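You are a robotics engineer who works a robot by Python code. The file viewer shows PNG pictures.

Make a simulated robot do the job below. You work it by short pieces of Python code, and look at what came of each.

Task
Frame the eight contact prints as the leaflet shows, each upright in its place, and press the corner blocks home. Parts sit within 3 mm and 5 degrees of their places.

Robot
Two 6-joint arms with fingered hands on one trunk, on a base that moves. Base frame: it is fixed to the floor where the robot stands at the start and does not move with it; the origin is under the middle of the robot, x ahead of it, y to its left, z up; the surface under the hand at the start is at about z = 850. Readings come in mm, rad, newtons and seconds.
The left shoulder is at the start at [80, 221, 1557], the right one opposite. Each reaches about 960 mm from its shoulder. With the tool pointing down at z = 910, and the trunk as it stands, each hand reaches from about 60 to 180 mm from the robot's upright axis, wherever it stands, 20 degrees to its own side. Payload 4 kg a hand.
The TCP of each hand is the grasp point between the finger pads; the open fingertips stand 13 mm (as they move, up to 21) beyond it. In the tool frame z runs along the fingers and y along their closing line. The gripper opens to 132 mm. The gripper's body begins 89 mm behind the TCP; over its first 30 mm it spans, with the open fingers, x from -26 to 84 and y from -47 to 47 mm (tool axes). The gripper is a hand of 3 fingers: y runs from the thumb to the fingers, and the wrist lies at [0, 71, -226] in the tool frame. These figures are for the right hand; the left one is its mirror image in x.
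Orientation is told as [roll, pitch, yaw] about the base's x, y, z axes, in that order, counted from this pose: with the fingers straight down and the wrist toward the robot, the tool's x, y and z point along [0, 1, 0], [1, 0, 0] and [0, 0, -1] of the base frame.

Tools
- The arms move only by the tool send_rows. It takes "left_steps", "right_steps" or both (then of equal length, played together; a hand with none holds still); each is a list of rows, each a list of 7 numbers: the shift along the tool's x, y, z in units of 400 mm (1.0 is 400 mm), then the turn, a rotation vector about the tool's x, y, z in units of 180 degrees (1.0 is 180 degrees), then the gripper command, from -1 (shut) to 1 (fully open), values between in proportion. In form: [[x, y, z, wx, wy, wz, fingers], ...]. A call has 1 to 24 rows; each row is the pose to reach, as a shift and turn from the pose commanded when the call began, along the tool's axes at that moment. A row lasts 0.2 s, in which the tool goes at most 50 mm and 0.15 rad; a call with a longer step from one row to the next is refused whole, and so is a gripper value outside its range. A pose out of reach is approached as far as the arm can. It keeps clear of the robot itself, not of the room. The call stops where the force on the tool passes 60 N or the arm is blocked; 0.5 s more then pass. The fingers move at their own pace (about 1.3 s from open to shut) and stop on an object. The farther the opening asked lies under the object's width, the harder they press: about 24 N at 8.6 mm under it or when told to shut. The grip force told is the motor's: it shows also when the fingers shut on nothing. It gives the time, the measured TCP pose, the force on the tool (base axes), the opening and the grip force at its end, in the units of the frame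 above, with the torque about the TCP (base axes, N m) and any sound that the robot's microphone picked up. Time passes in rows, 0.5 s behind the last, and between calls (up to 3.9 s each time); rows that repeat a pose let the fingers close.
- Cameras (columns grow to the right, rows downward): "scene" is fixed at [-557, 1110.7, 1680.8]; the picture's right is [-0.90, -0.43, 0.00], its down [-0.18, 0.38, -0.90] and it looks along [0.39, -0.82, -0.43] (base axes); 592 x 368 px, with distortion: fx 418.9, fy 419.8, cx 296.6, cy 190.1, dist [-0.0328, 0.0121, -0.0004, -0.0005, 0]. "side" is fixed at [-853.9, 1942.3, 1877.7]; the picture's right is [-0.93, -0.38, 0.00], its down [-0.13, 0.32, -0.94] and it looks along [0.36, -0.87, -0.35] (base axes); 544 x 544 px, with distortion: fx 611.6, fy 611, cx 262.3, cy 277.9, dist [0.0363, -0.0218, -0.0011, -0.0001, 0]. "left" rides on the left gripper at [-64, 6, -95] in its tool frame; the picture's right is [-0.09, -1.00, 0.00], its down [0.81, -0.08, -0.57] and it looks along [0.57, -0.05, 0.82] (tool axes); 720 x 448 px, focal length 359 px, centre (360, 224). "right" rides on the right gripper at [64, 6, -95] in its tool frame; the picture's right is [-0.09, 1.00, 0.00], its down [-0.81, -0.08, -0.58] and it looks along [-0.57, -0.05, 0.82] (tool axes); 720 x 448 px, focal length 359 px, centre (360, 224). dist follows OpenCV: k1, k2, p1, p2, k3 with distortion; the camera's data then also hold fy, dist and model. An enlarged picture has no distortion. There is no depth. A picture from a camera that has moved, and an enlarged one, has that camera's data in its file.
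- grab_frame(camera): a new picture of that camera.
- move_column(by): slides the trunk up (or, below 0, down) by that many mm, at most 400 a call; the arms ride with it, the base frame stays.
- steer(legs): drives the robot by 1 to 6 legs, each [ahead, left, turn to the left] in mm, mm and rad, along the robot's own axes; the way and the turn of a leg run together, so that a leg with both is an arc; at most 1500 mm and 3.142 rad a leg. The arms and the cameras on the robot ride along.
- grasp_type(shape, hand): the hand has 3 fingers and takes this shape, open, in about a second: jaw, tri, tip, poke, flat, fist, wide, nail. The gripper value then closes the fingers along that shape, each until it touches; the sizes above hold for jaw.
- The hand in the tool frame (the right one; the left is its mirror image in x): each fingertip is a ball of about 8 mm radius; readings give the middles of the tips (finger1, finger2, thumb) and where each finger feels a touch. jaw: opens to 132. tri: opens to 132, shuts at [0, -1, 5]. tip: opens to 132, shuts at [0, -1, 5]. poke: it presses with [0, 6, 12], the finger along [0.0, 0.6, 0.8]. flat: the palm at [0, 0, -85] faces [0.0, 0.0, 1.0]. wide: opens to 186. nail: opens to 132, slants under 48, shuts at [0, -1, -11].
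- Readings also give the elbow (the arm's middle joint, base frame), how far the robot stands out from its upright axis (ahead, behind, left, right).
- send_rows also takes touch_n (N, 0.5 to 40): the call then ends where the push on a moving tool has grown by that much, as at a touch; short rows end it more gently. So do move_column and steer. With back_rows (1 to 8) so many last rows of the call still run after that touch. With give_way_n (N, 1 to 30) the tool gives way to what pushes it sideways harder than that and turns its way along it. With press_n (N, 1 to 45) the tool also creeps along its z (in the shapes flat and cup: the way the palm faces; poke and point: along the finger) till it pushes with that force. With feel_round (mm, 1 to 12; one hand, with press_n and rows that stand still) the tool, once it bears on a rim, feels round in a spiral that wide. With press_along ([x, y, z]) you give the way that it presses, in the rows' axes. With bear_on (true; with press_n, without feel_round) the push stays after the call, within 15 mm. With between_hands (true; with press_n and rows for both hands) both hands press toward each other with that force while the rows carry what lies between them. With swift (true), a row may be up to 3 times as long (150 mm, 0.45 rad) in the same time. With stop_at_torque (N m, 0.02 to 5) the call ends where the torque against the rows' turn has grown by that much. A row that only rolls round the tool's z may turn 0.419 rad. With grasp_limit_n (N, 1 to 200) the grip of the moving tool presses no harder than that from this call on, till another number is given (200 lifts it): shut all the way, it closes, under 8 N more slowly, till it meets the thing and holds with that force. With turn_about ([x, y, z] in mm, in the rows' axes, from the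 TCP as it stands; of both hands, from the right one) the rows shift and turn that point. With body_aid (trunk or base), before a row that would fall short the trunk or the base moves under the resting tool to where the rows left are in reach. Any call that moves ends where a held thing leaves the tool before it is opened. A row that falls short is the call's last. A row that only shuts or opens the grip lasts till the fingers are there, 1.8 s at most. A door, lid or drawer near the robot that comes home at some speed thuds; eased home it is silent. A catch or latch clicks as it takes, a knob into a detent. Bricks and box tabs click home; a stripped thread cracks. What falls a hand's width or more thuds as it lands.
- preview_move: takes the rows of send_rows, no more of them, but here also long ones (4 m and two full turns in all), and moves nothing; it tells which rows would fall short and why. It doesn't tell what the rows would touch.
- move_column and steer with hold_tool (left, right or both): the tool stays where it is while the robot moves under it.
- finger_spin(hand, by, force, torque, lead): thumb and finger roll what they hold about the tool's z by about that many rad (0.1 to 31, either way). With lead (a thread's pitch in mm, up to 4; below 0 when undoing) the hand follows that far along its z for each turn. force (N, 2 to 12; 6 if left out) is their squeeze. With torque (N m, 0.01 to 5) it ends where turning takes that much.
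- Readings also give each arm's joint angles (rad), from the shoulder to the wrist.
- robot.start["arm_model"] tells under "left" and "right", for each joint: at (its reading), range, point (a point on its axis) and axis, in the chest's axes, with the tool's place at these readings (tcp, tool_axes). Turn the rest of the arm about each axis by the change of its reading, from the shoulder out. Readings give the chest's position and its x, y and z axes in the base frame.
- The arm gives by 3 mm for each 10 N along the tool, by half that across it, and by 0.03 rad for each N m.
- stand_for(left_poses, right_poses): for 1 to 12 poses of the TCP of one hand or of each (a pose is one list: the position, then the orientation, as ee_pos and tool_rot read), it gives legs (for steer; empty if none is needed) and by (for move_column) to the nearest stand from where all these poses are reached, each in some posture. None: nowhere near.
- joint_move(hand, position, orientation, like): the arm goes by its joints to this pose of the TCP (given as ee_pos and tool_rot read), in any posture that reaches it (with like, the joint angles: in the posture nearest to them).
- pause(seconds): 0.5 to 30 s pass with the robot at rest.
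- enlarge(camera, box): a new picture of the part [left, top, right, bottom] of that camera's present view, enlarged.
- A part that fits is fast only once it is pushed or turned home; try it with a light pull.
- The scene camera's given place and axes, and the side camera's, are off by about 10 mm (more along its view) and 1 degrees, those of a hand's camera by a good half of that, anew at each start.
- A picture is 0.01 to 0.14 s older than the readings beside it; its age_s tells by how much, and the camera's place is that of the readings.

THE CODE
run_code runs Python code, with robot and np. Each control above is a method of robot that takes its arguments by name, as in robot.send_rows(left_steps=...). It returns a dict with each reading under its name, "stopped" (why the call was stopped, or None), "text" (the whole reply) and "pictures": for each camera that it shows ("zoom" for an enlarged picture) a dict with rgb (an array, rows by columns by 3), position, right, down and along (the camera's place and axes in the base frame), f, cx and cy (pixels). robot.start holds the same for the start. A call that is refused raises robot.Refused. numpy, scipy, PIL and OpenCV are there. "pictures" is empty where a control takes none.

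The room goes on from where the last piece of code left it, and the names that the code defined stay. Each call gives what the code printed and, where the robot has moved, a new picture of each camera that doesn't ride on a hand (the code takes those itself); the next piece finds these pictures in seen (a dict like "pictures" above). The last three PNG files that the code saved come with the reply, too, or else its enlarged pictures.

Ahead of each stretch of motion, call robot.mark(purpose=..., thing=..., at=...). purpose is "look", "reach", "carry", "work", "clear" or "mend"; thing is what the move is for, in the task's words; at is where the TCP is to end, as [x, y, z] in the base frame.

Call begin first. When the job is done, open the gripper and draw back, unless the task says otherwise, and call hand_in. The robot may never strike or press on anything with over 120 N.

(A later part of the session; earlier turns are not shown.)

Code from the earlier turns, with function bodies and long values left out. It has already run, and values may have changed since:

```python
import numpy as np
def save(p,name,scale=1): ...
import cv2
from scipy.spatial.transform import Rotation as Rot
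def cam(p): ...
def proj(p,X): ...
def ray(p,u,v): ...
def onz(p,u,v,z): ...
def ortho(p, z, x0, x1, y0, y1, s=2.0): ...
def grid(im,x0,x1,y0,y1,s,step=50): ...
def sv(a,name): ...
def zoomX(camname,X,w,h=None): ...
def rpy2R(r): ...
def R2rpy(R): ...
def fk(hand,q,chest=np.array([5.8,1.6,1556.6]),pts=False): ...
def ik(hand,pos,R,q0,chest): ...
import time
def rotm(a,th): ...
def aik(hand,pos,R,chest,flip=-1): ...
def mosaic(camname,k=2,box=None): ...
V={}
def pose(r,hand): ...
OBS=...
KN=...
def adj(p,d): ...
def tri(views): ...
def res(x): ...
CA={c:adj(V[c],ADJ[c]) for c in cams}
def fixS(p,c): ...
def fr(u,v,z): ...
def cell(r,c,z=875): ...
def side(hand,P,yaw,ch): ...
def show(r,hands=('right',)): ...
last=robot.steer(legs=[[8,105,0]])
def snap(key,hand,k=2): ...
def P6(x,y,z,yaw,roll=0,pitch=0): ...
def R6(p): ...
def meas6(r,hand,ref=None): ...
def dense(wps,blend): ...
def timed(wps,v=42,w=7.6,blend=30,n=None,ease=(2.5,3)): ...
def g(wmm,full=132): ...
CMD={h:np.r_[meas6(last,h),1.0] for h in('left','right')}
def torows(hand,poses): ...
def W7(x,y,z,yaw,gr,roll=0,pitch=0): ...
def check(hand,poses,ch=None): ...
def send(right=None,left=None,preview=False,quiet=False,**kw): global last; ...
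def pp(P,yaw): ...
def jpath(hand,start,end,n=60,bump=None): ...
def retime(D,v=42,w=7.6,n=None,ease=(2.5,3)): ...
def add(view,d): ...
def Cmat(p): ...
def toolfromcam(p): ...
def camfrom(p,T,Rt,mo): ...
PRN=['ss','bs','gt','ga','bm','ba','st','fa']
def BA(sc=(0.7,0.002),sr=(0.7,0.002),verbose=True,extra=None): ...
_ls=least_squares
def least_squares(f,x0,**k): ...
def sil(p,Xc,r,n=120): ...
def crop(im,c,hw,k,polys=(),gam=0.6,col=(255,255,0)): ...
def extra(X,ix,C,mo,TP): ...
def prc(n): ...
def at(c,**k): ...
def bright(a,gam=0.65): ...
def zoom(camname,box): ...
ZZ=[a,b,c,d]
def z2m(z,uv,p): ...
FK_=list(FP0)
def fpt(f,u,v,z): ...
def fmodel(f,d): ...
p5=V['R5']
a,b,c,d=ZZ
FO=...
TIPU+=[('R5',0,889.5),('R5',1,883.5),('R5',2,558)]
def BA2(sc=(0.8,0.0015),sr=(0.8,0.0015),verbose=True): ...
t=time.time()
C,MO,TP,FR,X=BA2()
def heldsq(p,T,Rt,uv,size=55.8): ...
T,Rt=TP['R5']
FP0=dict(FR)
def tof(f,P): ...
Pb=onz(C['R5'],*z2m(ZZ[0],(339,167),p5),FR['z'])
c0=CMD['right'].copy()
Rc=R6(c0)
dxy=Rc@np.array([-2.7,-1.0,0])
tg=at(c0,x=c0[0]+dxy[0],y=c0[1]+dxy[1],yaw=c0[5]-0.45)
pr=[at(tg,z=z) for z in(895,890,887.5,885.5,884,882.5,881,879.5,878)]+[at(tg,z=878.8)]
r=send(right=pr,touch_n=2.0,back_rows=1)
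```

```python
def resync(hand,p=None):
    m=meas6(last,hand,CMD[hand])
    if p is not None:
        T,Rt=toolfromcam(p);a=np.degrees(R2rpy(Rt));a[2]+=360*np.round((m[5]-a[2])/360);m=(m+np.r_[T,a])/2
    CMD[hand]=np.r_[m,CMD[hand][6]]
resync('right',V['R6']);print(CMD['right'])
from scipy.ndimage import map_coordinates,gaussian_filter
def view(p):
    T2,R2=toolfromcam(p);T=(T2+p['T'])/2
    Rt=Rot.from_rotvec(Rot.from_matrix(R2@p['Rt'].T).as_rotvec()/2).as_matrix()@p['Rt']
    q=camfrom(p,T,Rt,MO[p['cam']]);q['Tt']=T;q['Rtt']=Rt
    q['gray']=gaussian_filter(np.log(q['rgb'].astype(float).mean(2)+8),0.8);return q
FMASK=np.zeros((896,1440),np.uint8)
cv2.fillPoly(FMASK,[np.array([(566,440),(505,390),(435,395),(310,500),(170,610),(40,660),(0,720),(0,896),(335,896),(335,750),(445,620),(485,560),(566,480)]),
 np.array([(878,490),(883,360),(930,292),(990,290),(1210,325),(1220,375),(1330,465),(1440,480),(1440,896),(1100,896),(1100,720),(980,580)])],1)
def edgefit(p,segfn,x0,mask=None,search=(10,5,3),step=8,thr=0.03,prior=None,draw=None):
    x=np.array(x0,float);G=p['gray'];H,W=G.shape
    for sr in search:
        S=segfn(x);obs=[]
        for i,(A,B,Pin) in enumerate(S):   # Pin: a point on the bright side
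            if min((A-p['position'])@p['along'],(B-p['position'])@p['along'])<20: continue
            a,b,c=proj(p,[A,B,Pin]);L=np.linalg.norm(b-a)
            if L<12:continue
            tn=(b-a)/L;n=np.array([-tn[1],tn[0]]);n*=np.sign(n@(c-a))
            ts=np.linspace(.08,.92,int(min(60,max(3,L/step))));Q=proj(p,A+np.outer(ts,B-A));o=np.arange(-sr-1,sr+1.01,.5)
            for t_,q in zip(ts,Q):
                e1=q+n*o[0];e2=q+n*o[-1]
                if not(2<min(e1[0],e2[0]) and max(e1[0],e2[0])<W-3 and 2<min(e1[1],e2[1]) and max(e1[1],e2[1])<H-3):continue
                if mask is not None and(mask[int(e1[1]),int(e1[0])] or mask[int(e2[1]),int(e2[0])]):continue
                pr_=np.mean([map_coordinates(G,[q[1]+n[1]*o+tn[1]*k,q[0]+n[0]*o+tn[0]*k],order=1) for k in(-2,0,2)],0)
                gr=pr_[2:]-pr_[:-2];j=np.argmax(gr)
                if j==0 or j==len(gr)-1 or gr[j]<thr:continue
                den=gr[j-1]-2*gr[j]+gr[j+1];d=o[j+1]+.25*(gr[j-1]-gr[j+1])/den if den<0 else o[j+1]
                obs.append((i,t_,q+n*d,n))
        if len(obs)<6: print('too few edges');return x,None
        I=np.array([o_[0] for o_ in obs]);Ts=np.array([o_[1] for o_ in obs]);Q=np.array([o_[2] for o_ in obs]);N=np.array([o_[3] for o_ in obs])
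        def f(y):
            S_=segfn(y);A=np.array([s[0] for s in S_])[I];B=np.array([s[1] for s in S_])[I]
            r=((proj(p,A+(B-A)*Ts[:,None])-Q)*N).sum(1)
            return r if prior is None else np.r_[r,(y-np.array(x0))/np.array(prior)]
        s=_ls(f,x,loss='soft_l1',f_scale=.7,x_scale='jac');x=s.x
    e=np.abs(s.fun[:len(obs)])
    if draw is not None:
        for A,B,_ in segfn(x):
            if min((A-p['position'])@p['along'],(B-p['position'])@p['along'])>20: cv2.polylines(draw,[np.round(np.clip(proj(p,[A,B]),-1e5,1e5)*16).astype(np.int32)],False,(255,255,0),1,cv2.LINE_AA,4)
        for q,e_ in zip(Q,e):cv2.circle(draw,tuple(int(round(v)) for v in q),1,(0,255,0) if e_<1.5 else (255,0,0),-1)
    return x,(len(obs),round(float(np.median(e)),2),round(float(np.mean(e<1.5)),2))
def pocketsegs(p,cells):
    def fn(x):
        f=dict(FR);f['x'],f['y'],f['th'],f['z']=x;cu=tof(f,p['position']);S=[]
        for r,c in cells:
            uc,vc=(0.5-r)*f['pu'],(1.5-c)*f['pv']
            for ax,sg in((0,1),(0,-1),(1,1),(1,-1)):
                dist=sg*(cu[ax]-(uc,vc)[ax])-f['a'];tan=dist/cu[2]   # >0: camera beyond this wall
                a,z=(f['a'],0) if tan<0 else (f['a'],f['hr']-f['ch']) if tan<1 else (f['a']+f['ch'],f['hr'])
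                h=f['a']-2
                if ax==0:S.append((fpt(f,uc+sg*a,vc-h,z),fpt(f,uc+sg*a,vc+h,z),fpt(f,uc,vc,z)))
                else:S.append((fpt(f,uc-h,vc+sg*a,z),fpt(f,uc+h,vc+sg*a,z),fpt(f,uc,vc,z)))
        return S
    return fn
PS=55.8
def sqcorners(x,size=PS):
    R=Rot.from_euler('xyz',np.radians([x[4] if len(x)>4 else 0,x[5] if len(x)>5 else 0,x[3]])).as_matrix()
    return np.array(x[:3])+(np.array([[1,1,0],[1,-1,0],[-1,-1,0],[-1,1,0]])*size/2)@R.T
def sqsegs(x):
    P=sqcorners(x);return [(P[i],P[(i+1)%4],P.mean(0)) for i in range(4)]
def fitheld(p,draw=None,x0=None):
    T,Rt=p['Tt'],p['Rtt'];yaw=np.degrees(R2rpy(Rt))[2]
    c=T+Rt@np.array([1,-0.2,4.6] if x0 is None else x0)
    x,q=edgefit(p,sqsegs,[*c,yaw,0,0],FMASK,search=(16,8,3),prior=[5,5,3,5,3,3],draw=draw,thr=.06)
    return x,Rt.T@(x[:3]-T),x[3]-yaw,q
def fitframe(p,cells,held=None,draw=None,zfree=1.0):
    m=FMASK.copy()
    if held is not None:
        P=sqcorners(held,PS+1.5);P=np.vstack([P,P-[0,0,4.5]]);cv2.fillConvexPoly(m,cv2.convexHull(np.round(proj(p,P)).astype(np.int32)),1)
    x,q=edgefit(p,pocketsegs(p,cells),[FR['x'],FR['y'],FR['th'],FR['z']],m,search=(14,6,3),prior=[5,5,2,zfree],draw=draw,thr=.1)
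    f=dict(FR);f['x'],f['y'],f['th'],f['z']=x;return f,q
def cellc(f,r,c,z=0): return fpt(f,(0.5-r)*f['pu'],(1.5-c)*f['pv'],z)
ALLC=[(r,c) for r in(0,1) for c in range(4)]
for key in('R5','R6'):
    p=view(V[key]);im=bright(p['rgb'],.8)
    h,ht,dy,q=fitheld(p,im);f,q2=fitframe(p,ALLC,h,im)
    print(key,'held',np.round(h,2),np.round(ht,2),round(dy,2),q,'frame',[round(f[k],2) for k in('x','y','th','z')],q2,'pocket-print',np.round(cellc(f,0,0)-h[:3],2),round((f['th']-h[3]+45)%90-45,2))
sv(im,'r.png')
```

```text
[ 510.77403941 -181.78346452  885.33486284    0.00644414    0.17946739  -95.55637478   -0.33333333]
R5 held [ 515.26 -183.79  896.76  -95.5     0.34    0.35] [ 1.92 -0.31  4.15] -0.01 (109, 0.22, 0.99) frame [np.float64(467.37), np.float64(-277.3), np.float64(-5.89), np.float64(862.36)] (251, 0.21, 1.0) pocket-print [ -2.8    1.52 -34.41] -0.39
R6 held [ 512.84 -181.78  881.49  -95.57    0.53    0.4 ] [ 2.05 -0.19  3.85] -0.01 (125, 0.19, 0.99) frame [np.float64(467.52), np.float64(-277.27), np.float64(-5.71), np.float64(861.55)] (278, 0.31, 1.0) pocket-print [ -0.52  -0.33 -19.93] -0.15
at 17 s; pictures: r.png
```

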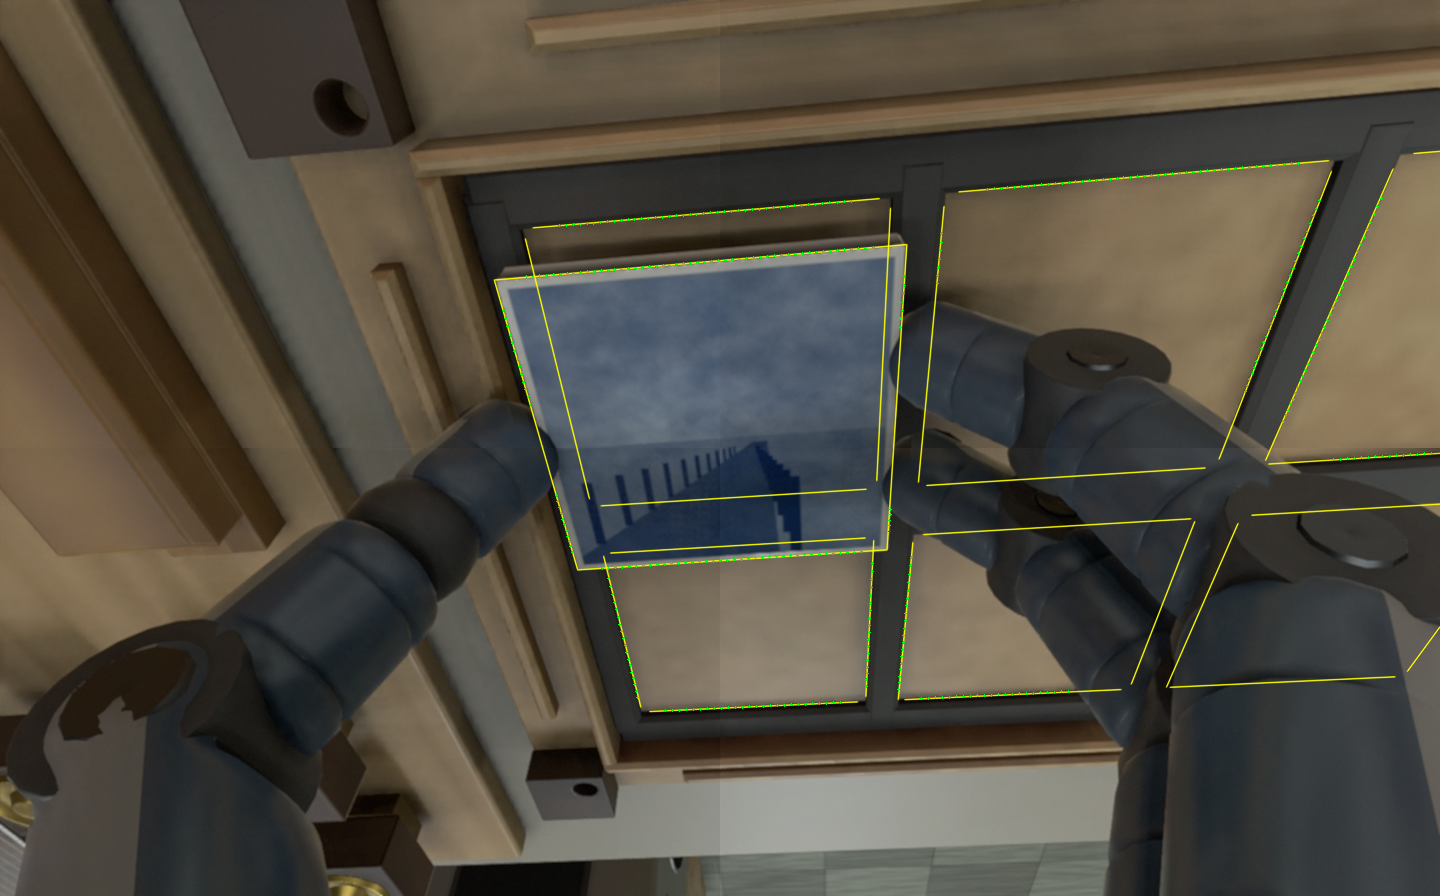

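```python
c0=CMD['right'].copy()
robot.mark(purpose='clear',thing='blue pier print',at=[float(v) for v in c0[:3]])
send(right=[at(c0,g=g(59))])
p=view(snap('R7','right'));im=bright(p['rgb'],.8)
def fitplaced(p,r,c,f,yaw=0,draw=None):
    x0=[*cellc(f,r,c,4),f['th']+yaw,0,0]
    x,q=edgefit(p,sqsegs,x0,FMASK,search=(16,8,3),prior=[5,5,3,5,3,3],draw=draw,thr=.06)
    return np.round(tof(f,x[:3])-[(0.5-r)*f['pu'],(1.5-c)*f['pv'],0],2),round(x[3]-f['th']-yaw,2),np.round(x[4:],2),q
f,q=fitframe(p,ALLC[1:],None,im);print([round(f[k],2) for k in('x','y','th','z')],q,fitplaced(p,0,0,f,0,im))
sv(im,'r.png')
```

```text
right meas-cmd [-0.07  0.18 -0.13  0.05 -0.01  0.04]
t 17.5 stopped None chest [11.7, 102.7, 1556.1] base [4.5, 98.2, 0.002]
  right [510.7, -181.6, 885.2] [  0.06   0.17 -95.51] F [0.1, -0.1, 0.6] M [0.0, 0.0, 0.02] w 57.2 gf 0.1
   tips [[12.8, 36.7, 5.2], [-12.5, 36.4, 5.3], [0.2, -38.0, 3.0]] q [0.314, 0.173, 0.0, 1.269, 0.682, -1.609, 1.319]
  * left_mean force [0.11, 0.09, 0.13]
  * right_mean force [-0.06, -0.08, 0.59]
  * right joints allow a turn about the tool's z of [1.396, -1.047]
R7 cam in tool [ 64.54   6.46 -94.96] [-0.0927  0.9957  0.0002] [-0.573  -0.0535  0.8178]
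[np.float64(467.54), np.float64(-277.26), np.float64(-5.78), np.float64(861.5)] (269, 0.31, 1.0) (array([0.34, 0.16, 5.56]), np.float64(0.12), array([ 0.28, -0.24]), (131, 0.09, 1.0))
at 18 s; pictures: scene, side, r.png
```

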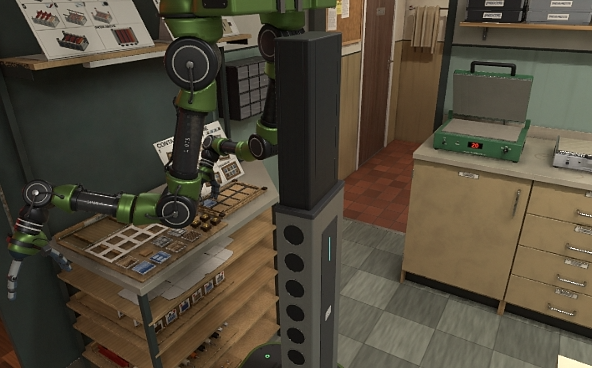

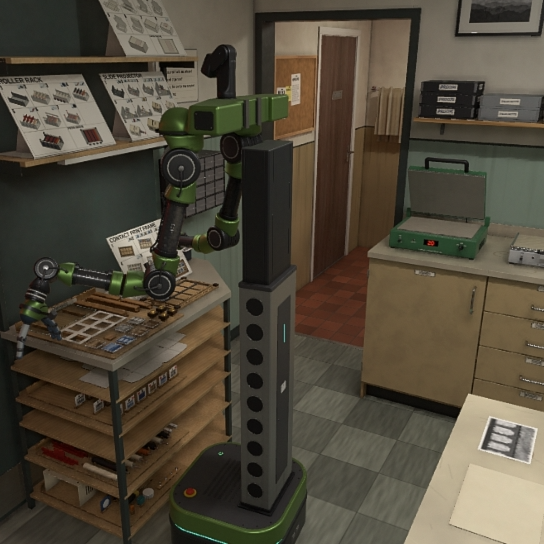

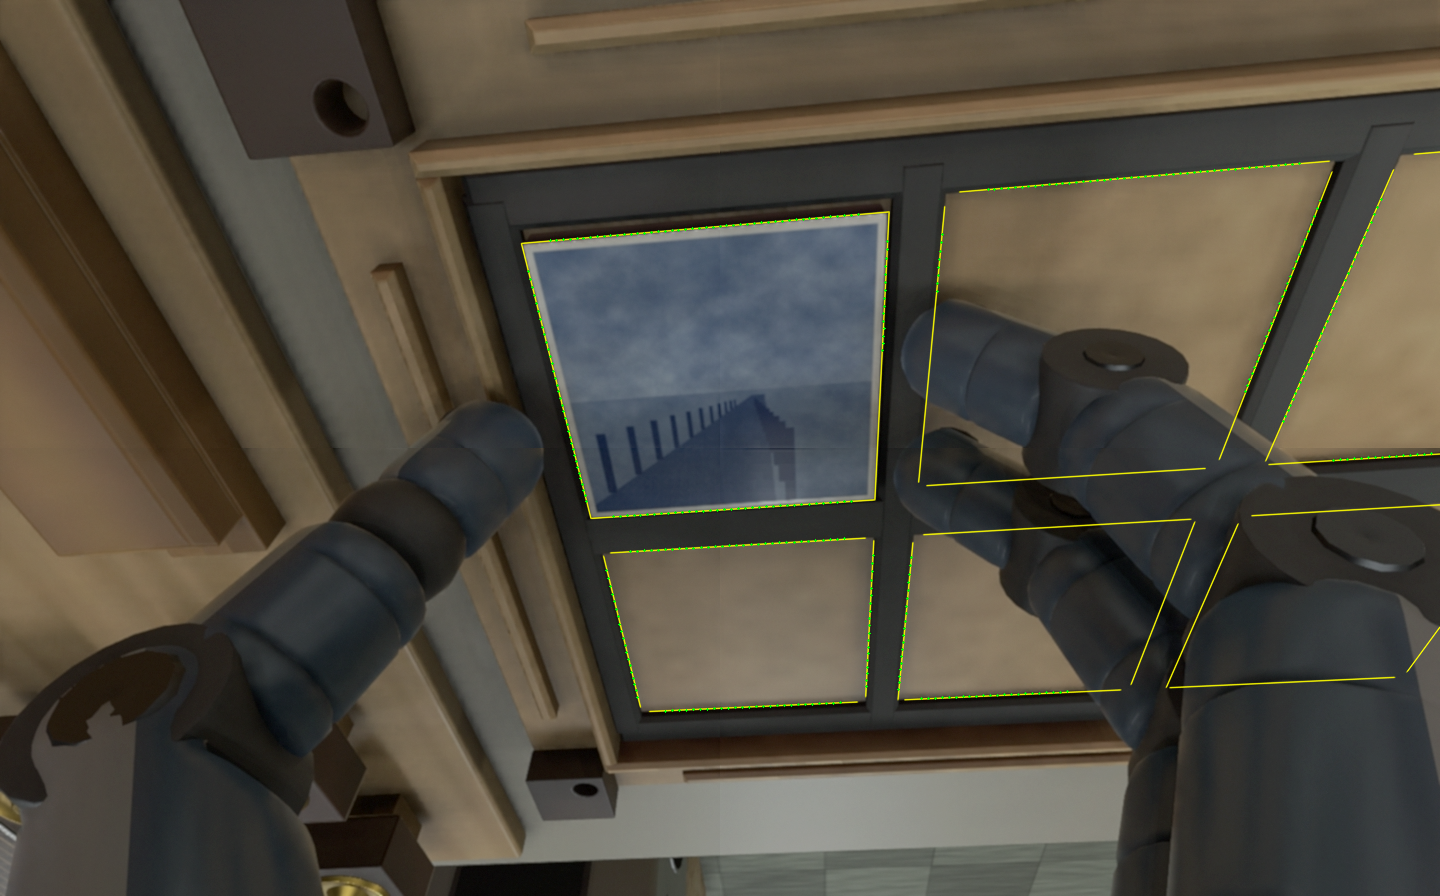

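```python
PS=56.2
def sqcorners(x,size=None):
    size=size or PS
    R=Rot.from_euler('xyz',np.radians([x[4] if len(x)>4 else 0,x[5] if len(x)>5 else 0,x[3]])).as_matrix()
    return np.array(x[:3])+(np.array([[1,1,0],[1,-1,0],[-1,-1,0],[-1,1,0]])*size/2)@R.T
for k in('x','y','th','z'):FR[k]=f[k]
NAME={'bs':'blue pier print','st':'sepia trees print','ga':'grey arches print','bm':'blue hills print','fa':'sepia facade print','gt':'grey trees print','ba':'blue arches print','ss':'sepia pier print'}
PRC={n:prc(n)[0] for n in PRN}
NS=[8]
def look(hand='right'):
    key=hand[0].upper()+str(NS[0]);NS[0]+=1
    p=mosaic(hand,2);T,Rt=pose(last,hand);p['T']=T;p['Rt']=Rt;p['tips']=np.array(last[hand+'_fingertips']);V[key]=p;p['key']=key
    resync(hand,p);return view(p)
def fl(v): return [float(a) for a in v[:3]]
def travel(tg,ztop,hand='right',blend=(30,22),mid=(),go=True,**kw):
    c0=CMD[hand].copy()
    D=dense([c0,at(c0,z=max(ztop,c0[2]+1)),*mid,at(tg,z=max(ztop,tg[2]+1)),tg],[blend[0]]+[60]*len(mid)+[blend[1]])
    pr=retime(D,ease=(3.5,3))
    if not go: print(len(pr),check(hand,pr));return pr
    return send(**{hand:pr},**kw)
def go_print(n,yaw=-95.1):
    c=PRC[n];robot.mark(purpose='reach',thing=NAME[n],at=[float(c[0]),float(c[1]),875.5])
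    travel(W7(c[0],c[1],900,yaw,g(58.8)),920,quiet=True)
def see_print(n):
    p=look();im=bright(p['rgb'],.8);c=PRC[n]
    x,q=edgefit(p,sqsegs,[c[0],c[1],871,-5.1,0,0],FMASK,search=(14,6,3),prior=[5,5,1,5,.5,.5],draw=im,thr=.06)
    print(n,'seen',np.round(x,2),q,'hand',np.round(CMD['right'],2));sv(im,'r1.png');return x,q
def grip_print(x,q,yawoff=-90):
    assert q and q[0]>50 and q[2]>.85 and abs(x[2]-871)<2.5
    c0=CMD['right'].copy();tg=W7(x[0],x[1],x[2]+4.6,x[3]+yawoff,c0[6])
    tg[:3]+=R6(tg)@[0,0.4,0]
    pr=[]
    for s,sx in((0.2,.6),(0.55,1),(0.85,1),(1,1)):
        d=c0+(tg-c0)*sx;d[2]=c0[2]+(tg[2]-c0[2])*s;pr.append(d)
    pr+=[tg,at(tg,g=g(44))]
    r=send(right=pr,grasp_limit_n=6,quiet=True);print('w',r['right_gripper_width'],r['right_grip_force'],r.get('right_touch'),r['right_contact_force'],r['stopped'])
go_print('st');x,q=see_print('st');grip_print(x,q)
```

```text
right meas-cmd [ 1.76  1.26 -1.7   0.06 -0.4  -0.47]
st seen [400.12 156.79 870.36  -5.01   0.12  -0.31] (141, 0.1, 1.0) hand [402.43 157.46 898.39  -0.02  -0.4  -95.6   -0.11]
right meas-cmd [ 0.52 -1.19  1.54  0.17  0.4   0.19]
w 52.4 5.5 [[12.9, 27.5, 5.4], [-12.0, 28.5, 6.2], [-0.3, -28.2, 5.4]] [-0.6, -0.7, 0.6] None
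at 23 s; pictures: scene, side, r1.png
```

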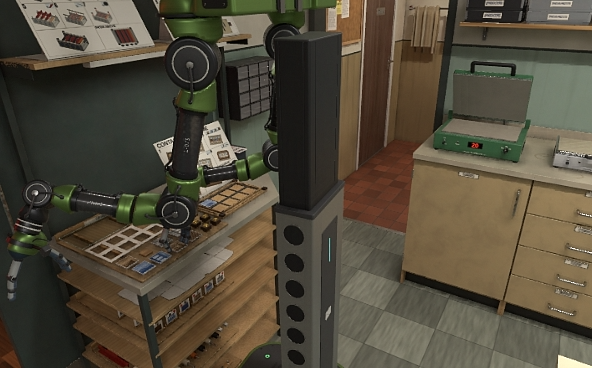

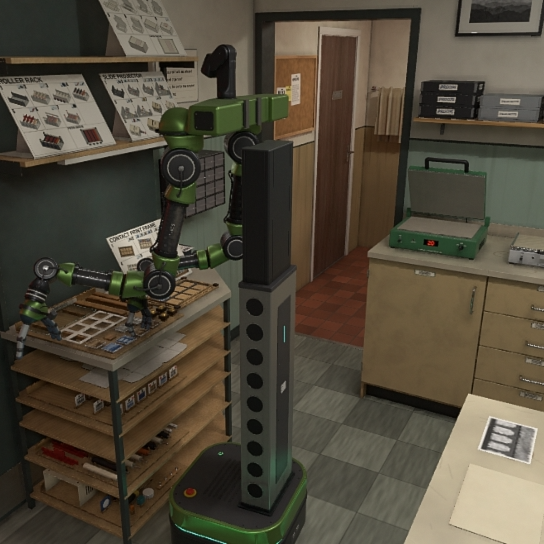

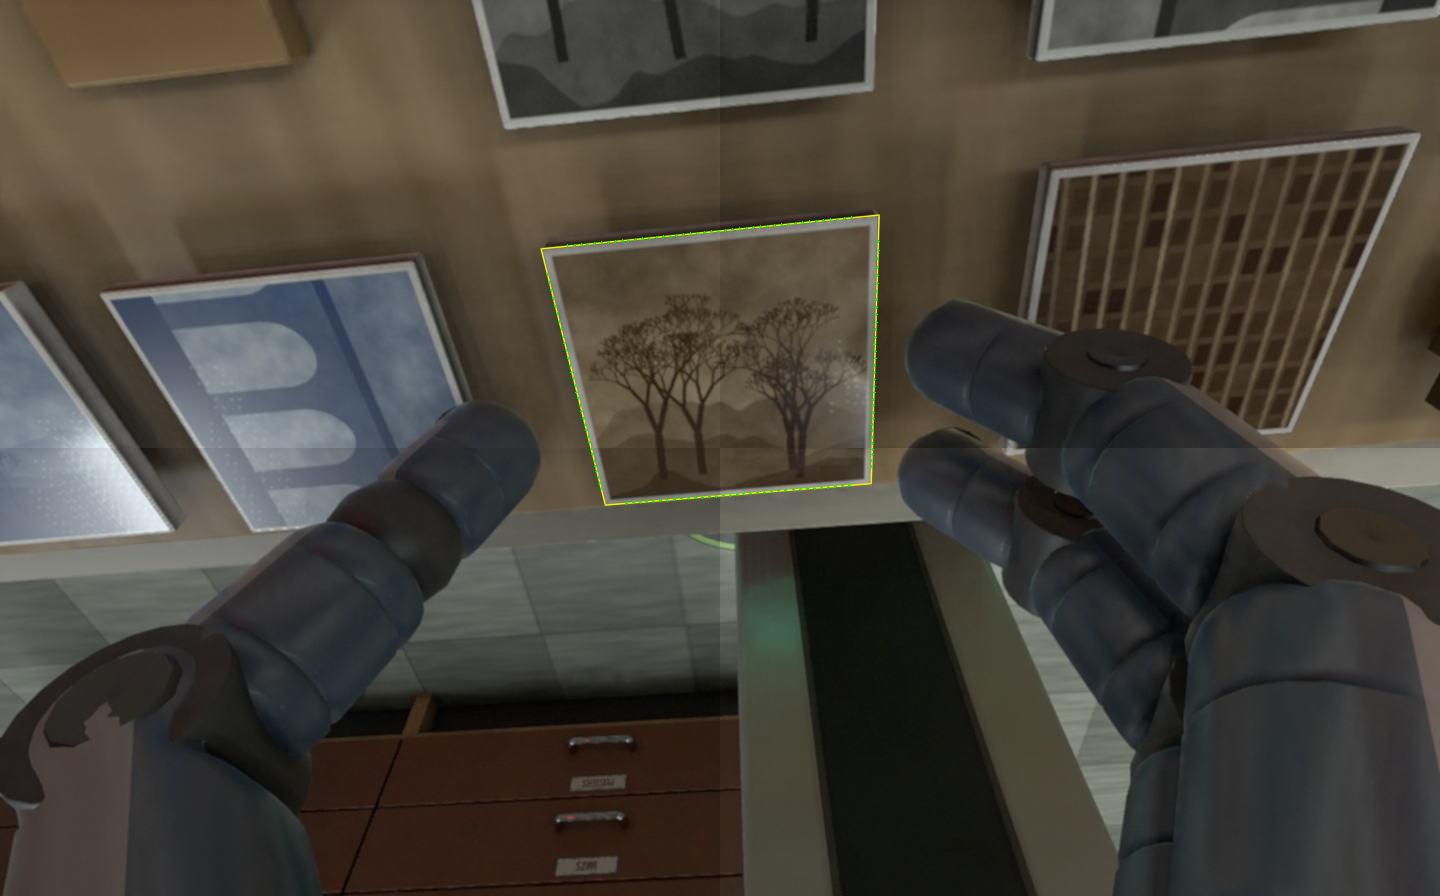

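```python
EMPTY=[c for c in ALLC if c!=(0,0)]
def go_cell(n,r,c,yawoff=-90,zh=896,**kw):
    P=cellc(FR,r,c);robot.mark(purpose='carry',thing=NAME[n],at=[float(P[0]),float(P[1]),882])
    return travel(W7(P[0],P[1],zh,FR['th']+yawoff,CMD['right'][6]),921,quiet=True,**kw)
def see_cell(r,c):
    p=look();im=bright(p['rgb'],.8)
    h,ht,dy,q=fitheld(p,im,[0,-.3,5.2]);f,q2=fitframe(p,EMPTY,h,im,zfree=.7)
    d=cellc(f,r,c)-h[:3];dth=(f['th']-h[3]+45)%90-45
    print('held',np.round(ht,2),round(dy,2),np.round(h[4:],2),q,'frame',[round(float(f[k]),2) for k in('x','y','th','z')],q2,'pocket-print',np.round(d,2),round(dth,2),'hand',np.round(CMD['right'],2))
    sv(im,'r1.png');return dict(d=d,dth=dth,f=f,q=q,q2=q2,ht=ht,h=h)
def put(n,r,c,S,hrel,chk=True):
    assert S['q'][2]>.85 and S['q2'][2]>.85 and np.linalg.norm(S['d'][:2])<6 and abs(S['dth'])<2.5
    c0=CMD['right'].copy();tg=at(c0,x=c0[0]+S['d'][0],y=c0[1]+S['d'][1],yaw=c0[5]+S['dth'],z=S['f']['z']+hrel)
    pr=[]
    for s,sx in((0.3,.7),(0.75,1),(1,1),(1,1),(1,1)):
        d=c0+(tg-c0)*sx;d[2]=c0[2]+(tg[2]-c0[2])*s;pr.append(d)
    r_=send(right=pr+[at(tg,g=g(59))],quiet=True);print(r_['stopped'],r_['right_contact_force'],r_['right_gripper_width'],[ (k,v) for k,v in r_.items() if 'sound' in k or 'heard' in k])
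    robot.mark(purpose='clear',thing=NAME[n],at=[float(tg[0]),float(tg[1]),920.])
    if (r,c) in EMPTY:EMPTY.remove((r,c))
    p=look();im=bright(p['rgb'],.8)
    f,q=fitframe(p,EMPTY,None,im,zfree=.7) if EMPTY else (S['f'],None)
    print('after',[round(float(f[k]),2) for k in('x','y','th','z')],q,fitplaced(p,r,c,f,0,im));sv(im,'r2.png')
go_cell('st',0,1);S=see_cell(0,1)
```

```text
right meas-cmd [-0.09 -0.48 -1.5  -0.29  0.23  0.5 ]
held [-0.58 -0.16  5.83] 0.02 [-1.26 -0.31] (113, 0.26, 1.0) frame [467.21, -278.14, -5.75, 862.2] (314, 0.21, 1.0) pocket-print [  0.04  -0.54 -26.49] -0.4 hand [ 505.99 -248.47  894.52   -0.24    0.26  -95.37   -0.33]
at 26 s; pictures: scene, side, r1.png
```

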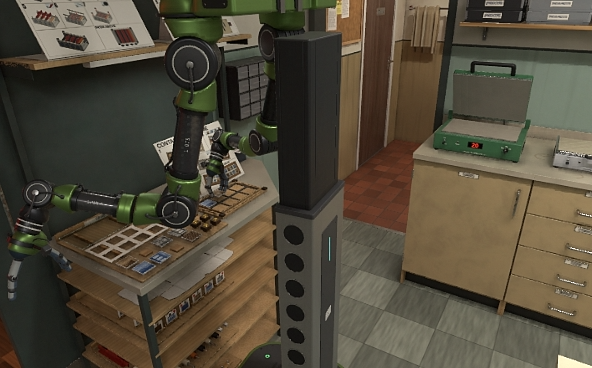

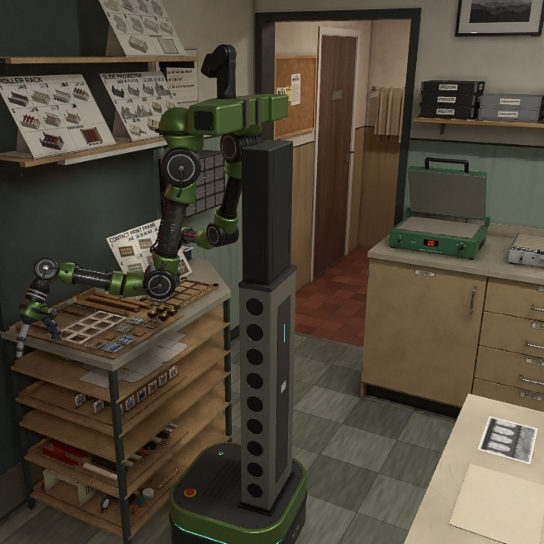

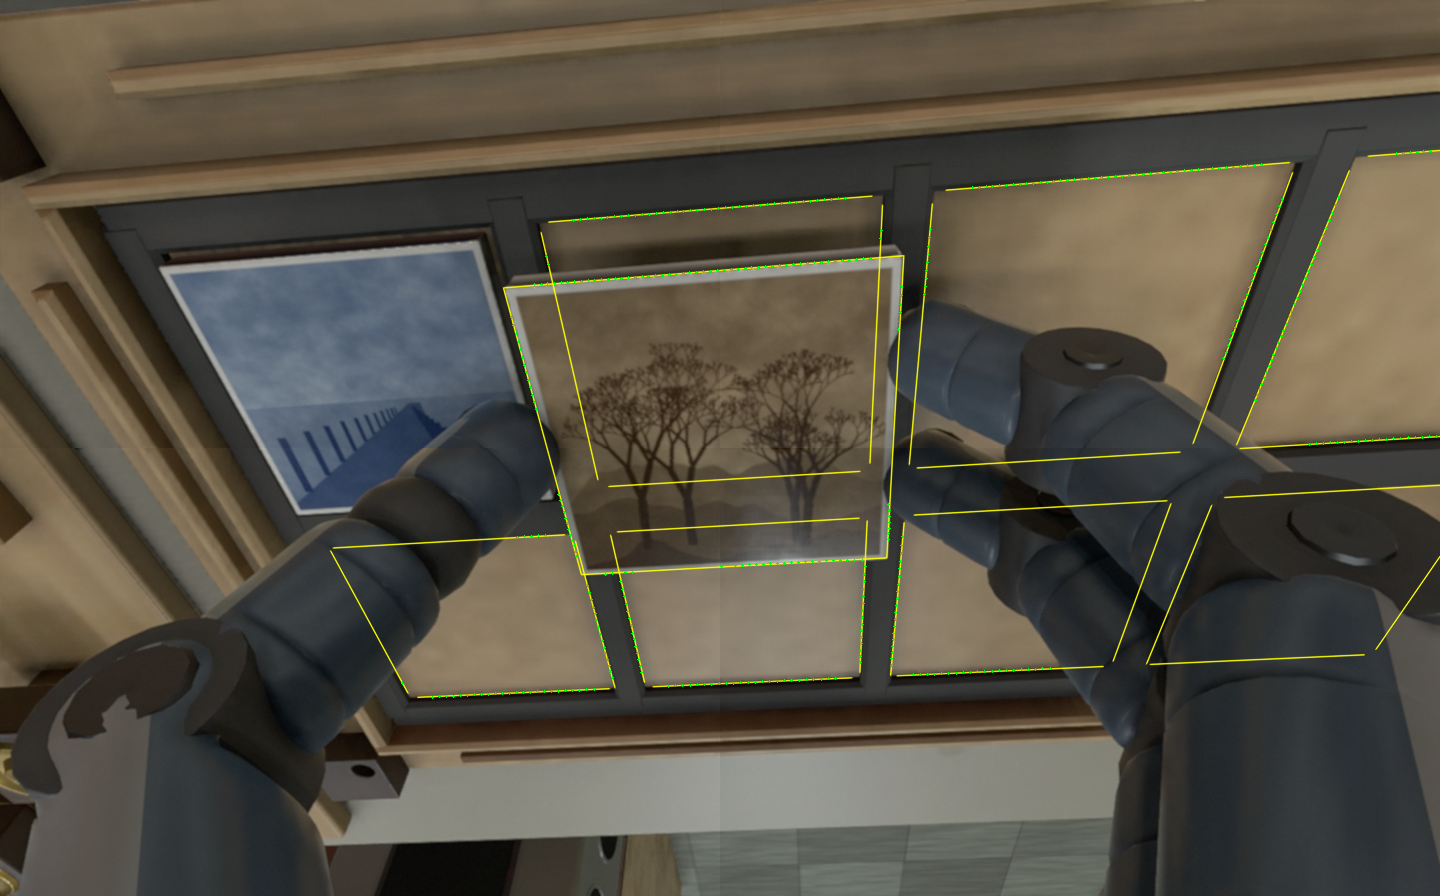

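```python
put('st',0,1,S,18.8)
def resync(hand,p=None,k=0.5):
    m=meas6(last,hand,CMD[hand])
    if p is not None:
        T,Rt=toolfromcam(p);a=np.degrees(R2rpy(Rt));a[2]+=360*np.round((m[5]-a[2])/360);m=(m+np.r_[T,a])/2
    CMD[hand]=np.r_[m,CMD[hand][6]]
# preview the quarter turn for the grey arches
P=cellc(FR,0,2)
ps=[W7(506,-248,920,-95,0),W7(469,72,920,-95,0),W7(469,72,875,-95,0),W7(469,72,920,-95,0),W7(485,-120,920,-140,0),W7(P[0],P[1],915,-185.8,0),W7(P[0],P[1],881,-185.8,0)]
print(check('right',ps));send(right=ps,preview=True)
```

```text
right meas-cmd [ 1.07  1.01  0.4   0.07 -0.03 -0.03]
None [-0.1, 0.1, 0.3] 58.4 []
after [467.78, -278.34, -5.81, 861.95] (307, 0.27, 1.0) (array([1.02, 0.34, 5.57]), np.float64(0.04), array([ 0.31, -0.73]), (124, 0.15, 1.0))
0.24/1.3 0.69/1.53 0.8/1.37 0.69/1.53 0.82/1.67 0.37/1.53 0.42/1.41
every row is in reach
right fingertips at the last pose, as now bent (base frame): [[460.0, -321.0, 876.0], [464.0, -297.0, 877.0], [537.0, -317.0, 878.0]]
at 28 s; pictures: scene, side, r2.png
```

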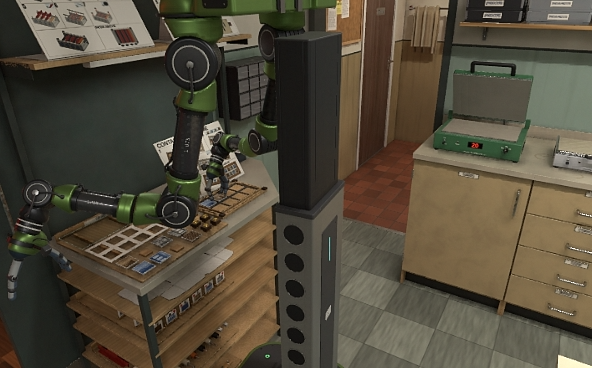

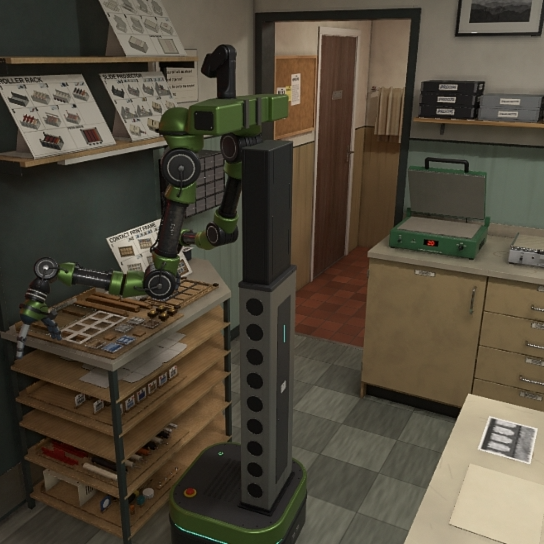

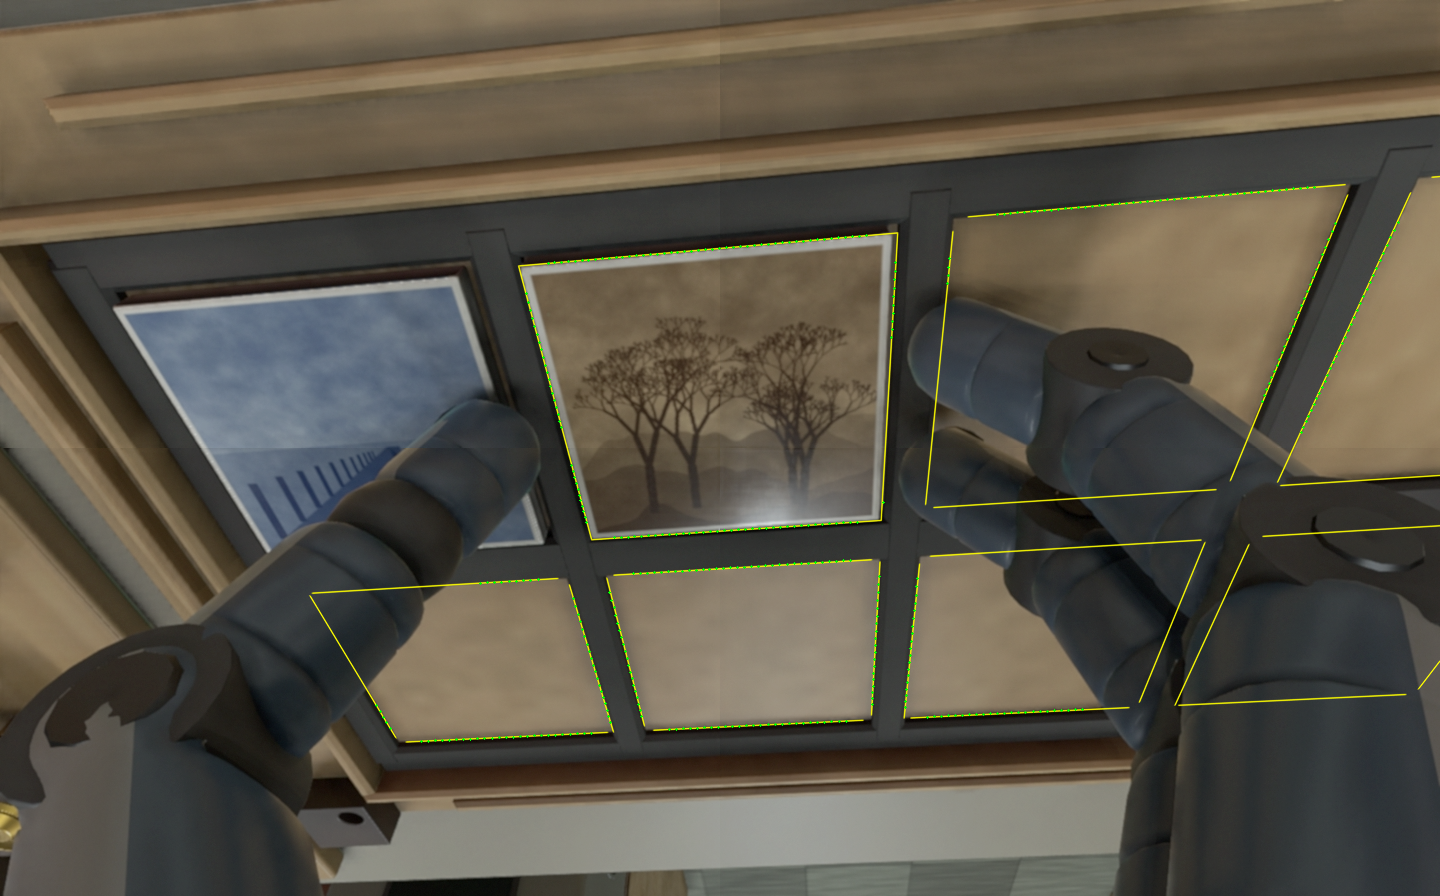

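```python
p=view(V['R10']);f,q=fitframe(p,EMPTY,None,None,zfree=.7);print(fitplaced(p,0,0,f),fitplaced(p,0,1,f))
go_print('ga');x,q=see_print('ga');x[2]-=0.3;grip_print(x,q)
go_cell('ga',0,2,-180,zh=898);S=see_cell(0,2)
```

```text
(array([-0.39,  0.43,  4.5 ]), np.float64(0.29), array([ 0.01, -0.07]), (96, 0.07, 1.0)) (array([1.02, 0.34, 5.57]), np.float64(0.04), array([ 0.31, -0.73]), (124, 0.15, 1.0))
right meas-cmd [ 1.78 -0.32  2.4   0.23  0.17 -0.24]
ga seen [469.01  72.33 871.3   -4.97  -0.07   0.13] (137, 0.07, 1.0) hand [469.98  71.76 902.18   0.14   0.18 -95.39  -0.11]
right meas-cmd [0.72 1.47 0.9  0.23 0.29 0.09]
w 52.4 5.7 [[12.4, 27.9, 4.7], [-11.4, 28.7, 4.2], [0.4, -27.3, 4.1]] [0.4, 0.0, 0.0] None
right meas-cmd [-0.23  0.98  0.6  -0.06  0.06  0.02]
held [0.26 0.   4.22] -0.65 [-0.32 -0.13] (124, 0.15, 1.0) frame [467.69, -278.17, -5.73, 862.24] (353, 0.13, 1.0) pocket-print [ -0.34  -1.36 -32.12] 0.7 hand [ 499.68 -312.95  898.58   -0.05    0.1  -185.78   -0.33]
at 37 s; pictures: scene, side, r1.png
```

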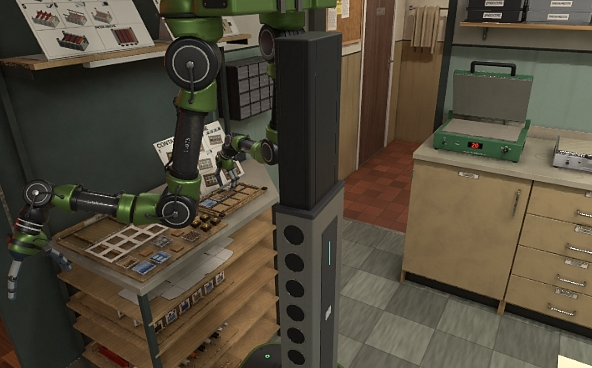

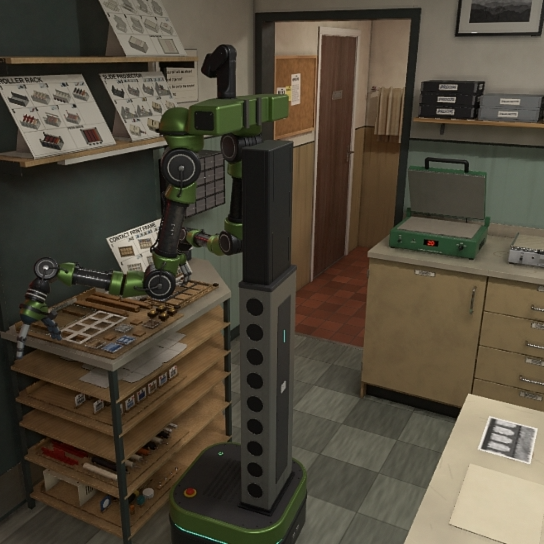

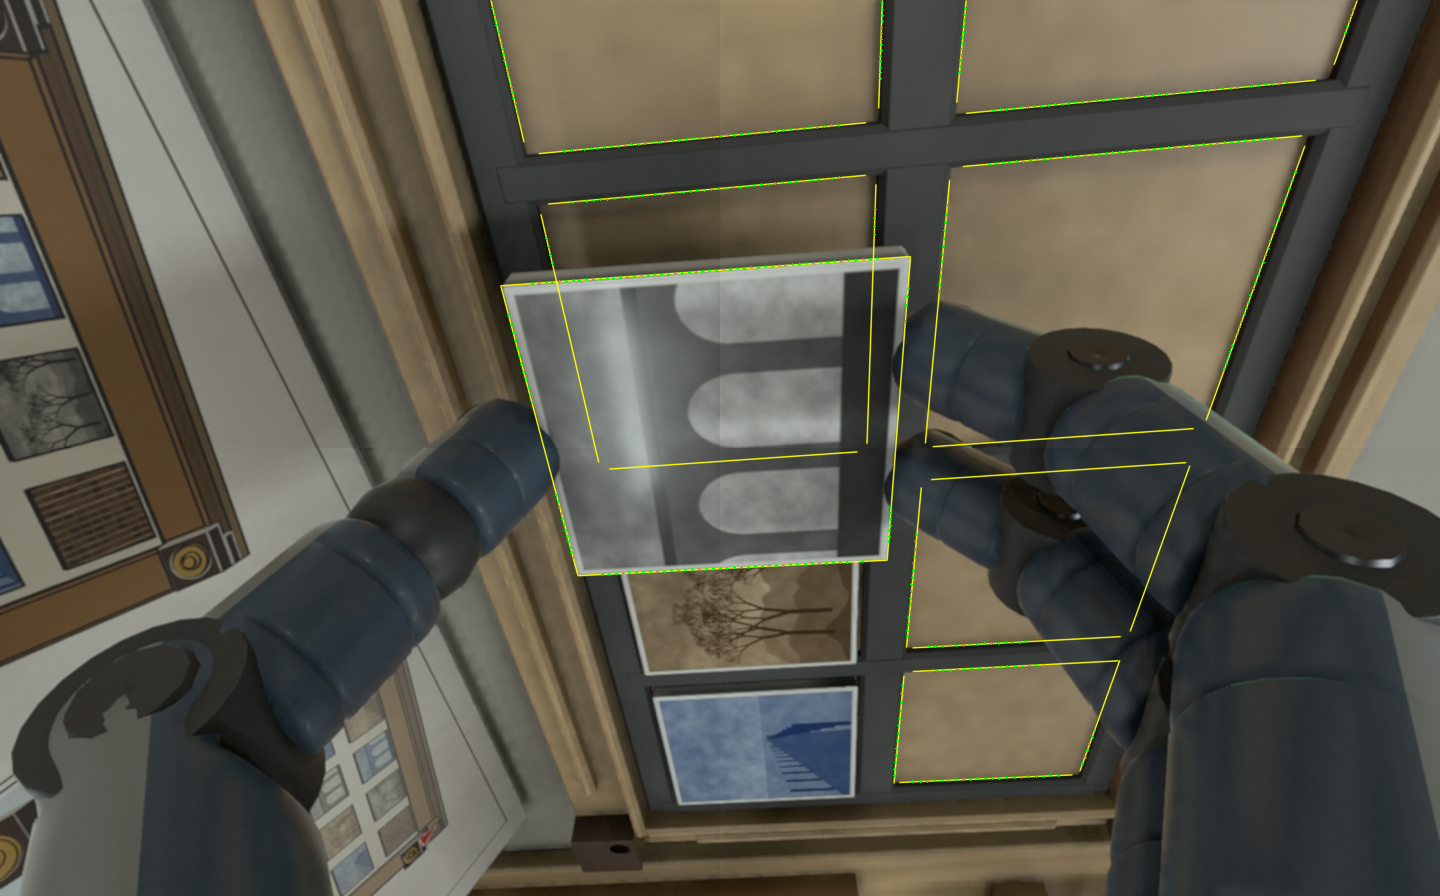

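```python
z=zoom('right',[0,215,120,289.67]);print(z['f'],z['cx'],z['cy'])
def m2z(z,uv): return (np.array(uv,float)-[720,448])*z['f']/718.5+[z['cx'],z['cy']]
# leaflet picture corners: top-left, top-right, bottom-right, bottom-left (top of picture = up the leaflet)
src=np.array([m2z(z,uv) for uv in((61,570),(25,492),(123,462),(158,540))],np.float32)
dst=np.array([(40,40),(440,40),(440,440),(40,440)],np.float32)
A=cv2.warpPerspective(bright(z['rgb']),cv2.getPerspectiveTransform(src,dst),(480,480),flags=cv2.INTER_CUBIC)
def printimg(key,n,x=None):
    p=view(V[key]);c=PRC[n];P=sqcorners([c[0],c[1],871,-5.1] if x is None else x,48)
    return cv2.warpPerspective(bright(p['rgb']),cv2.getPerspectiveTransform(proj(p,P).astype(np.float32),dst),(480,480),flags=cv2.INTER_CUBIC)
B=printimg('R11','fa');B2=printimg('R8','fa')
sv(np.vstack([np.hstack([A,B,B2]),np.hstack([bright(z['rgb']),np.zeros((448,720,3),np.uint8)])]),'z1.png');LEAF_FA=A
```

```text
2154.5 2159.0 54.0
at 37 s; pictures: z1.png
```

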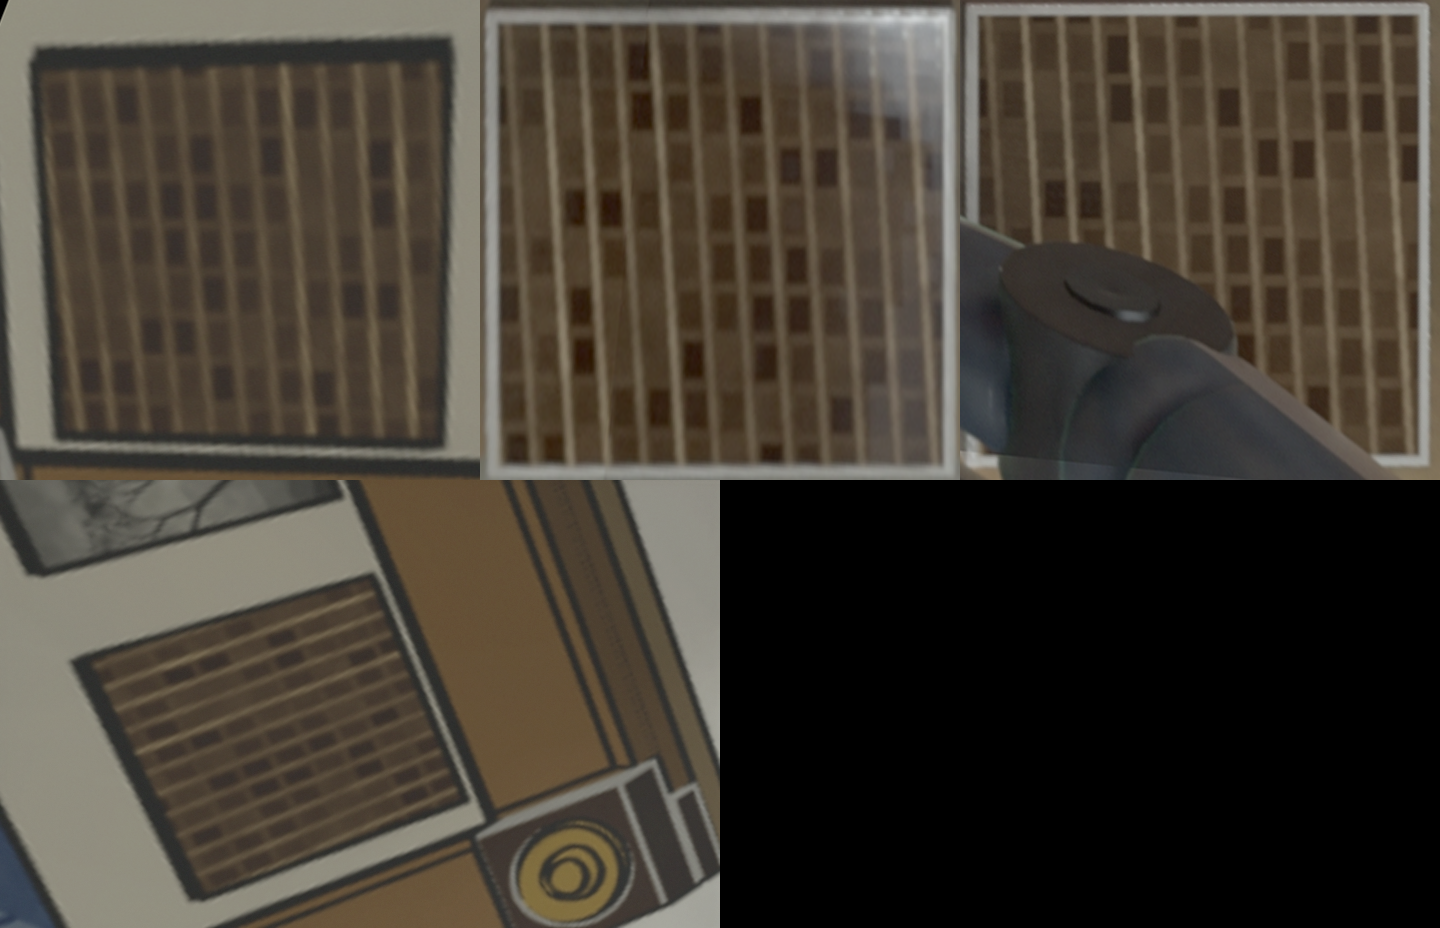

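```python
put('ga',0,2,S,23.6)
p=view(V['R%d'%(NS[0]-1)]);f,q=fitframe(p,EMPTY,None,None,zfree=.7);print(fitplaced(p,0,0,f),fitplaced(p,0,1,f))
chn=np.array(last['chest position']);print(chn)
for n,P,yaw in(('ba',PRC['ba'],-5),('c12',cellc(FR,1,2),84.2),('fa',PRC['fa'],85),('fa',PRC['fa'],175),('c10',cellc(FR,1,0),-95.8),('c10',cellc(FR,1,0),84.2),('c03',cellc(FR,0,3),-95.8)):
    print(n,yaw,check('right',[W7(P[0],P[1],z,yaw,0) for z in(876,900,921)]))
```

```text
right meas-cmd [ 0.76 -0.89 -0.04 -0.01 -0.1  -0.23]
None [-0.2, -0.3, 0.8] 57.7 []
after [467.09, -278.23, -5.78, 861.68] (335, 0.14, 1.0) (array([ 0.23, -0.29,  4.7 ]), np.float64(-0.16), array([ 0.03, -0.14]), (128, 0.09, 1.0))
(array([-0.14, -0.45,  5.01]), np.float64(0.21), array([ 0.36, -0.09]), (76, 0.08, 1.0)) (array([0.66, 0.34, 4.82]), np.float64(0.22), array([ 0.19, -0.09]), (101, 0.06, 1.0))
[  10.3  102.8 1556.3]
ba -5 0.25/0.76 0.16/0.9 0.1/1.01
c12 84.2 0.68/1.45 0.62/1.54 0.57/1.61
fa 85 0.09/1.31 0.03/1.4 -0.03/1.48
fa 175 0.84/1.61 0.8/1.69 0.76/1.76
c10 -95.8 0.38/1.45 0.32/1.53 0.27/1.6
c10 84.2 0.44/1.47 0.39/1.55 0.34/1.62
c03 -95.8 0.32/0.79 0.24/0.93 0.18/1.03
at 39 s; pictures: scene, side, r2.png
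```

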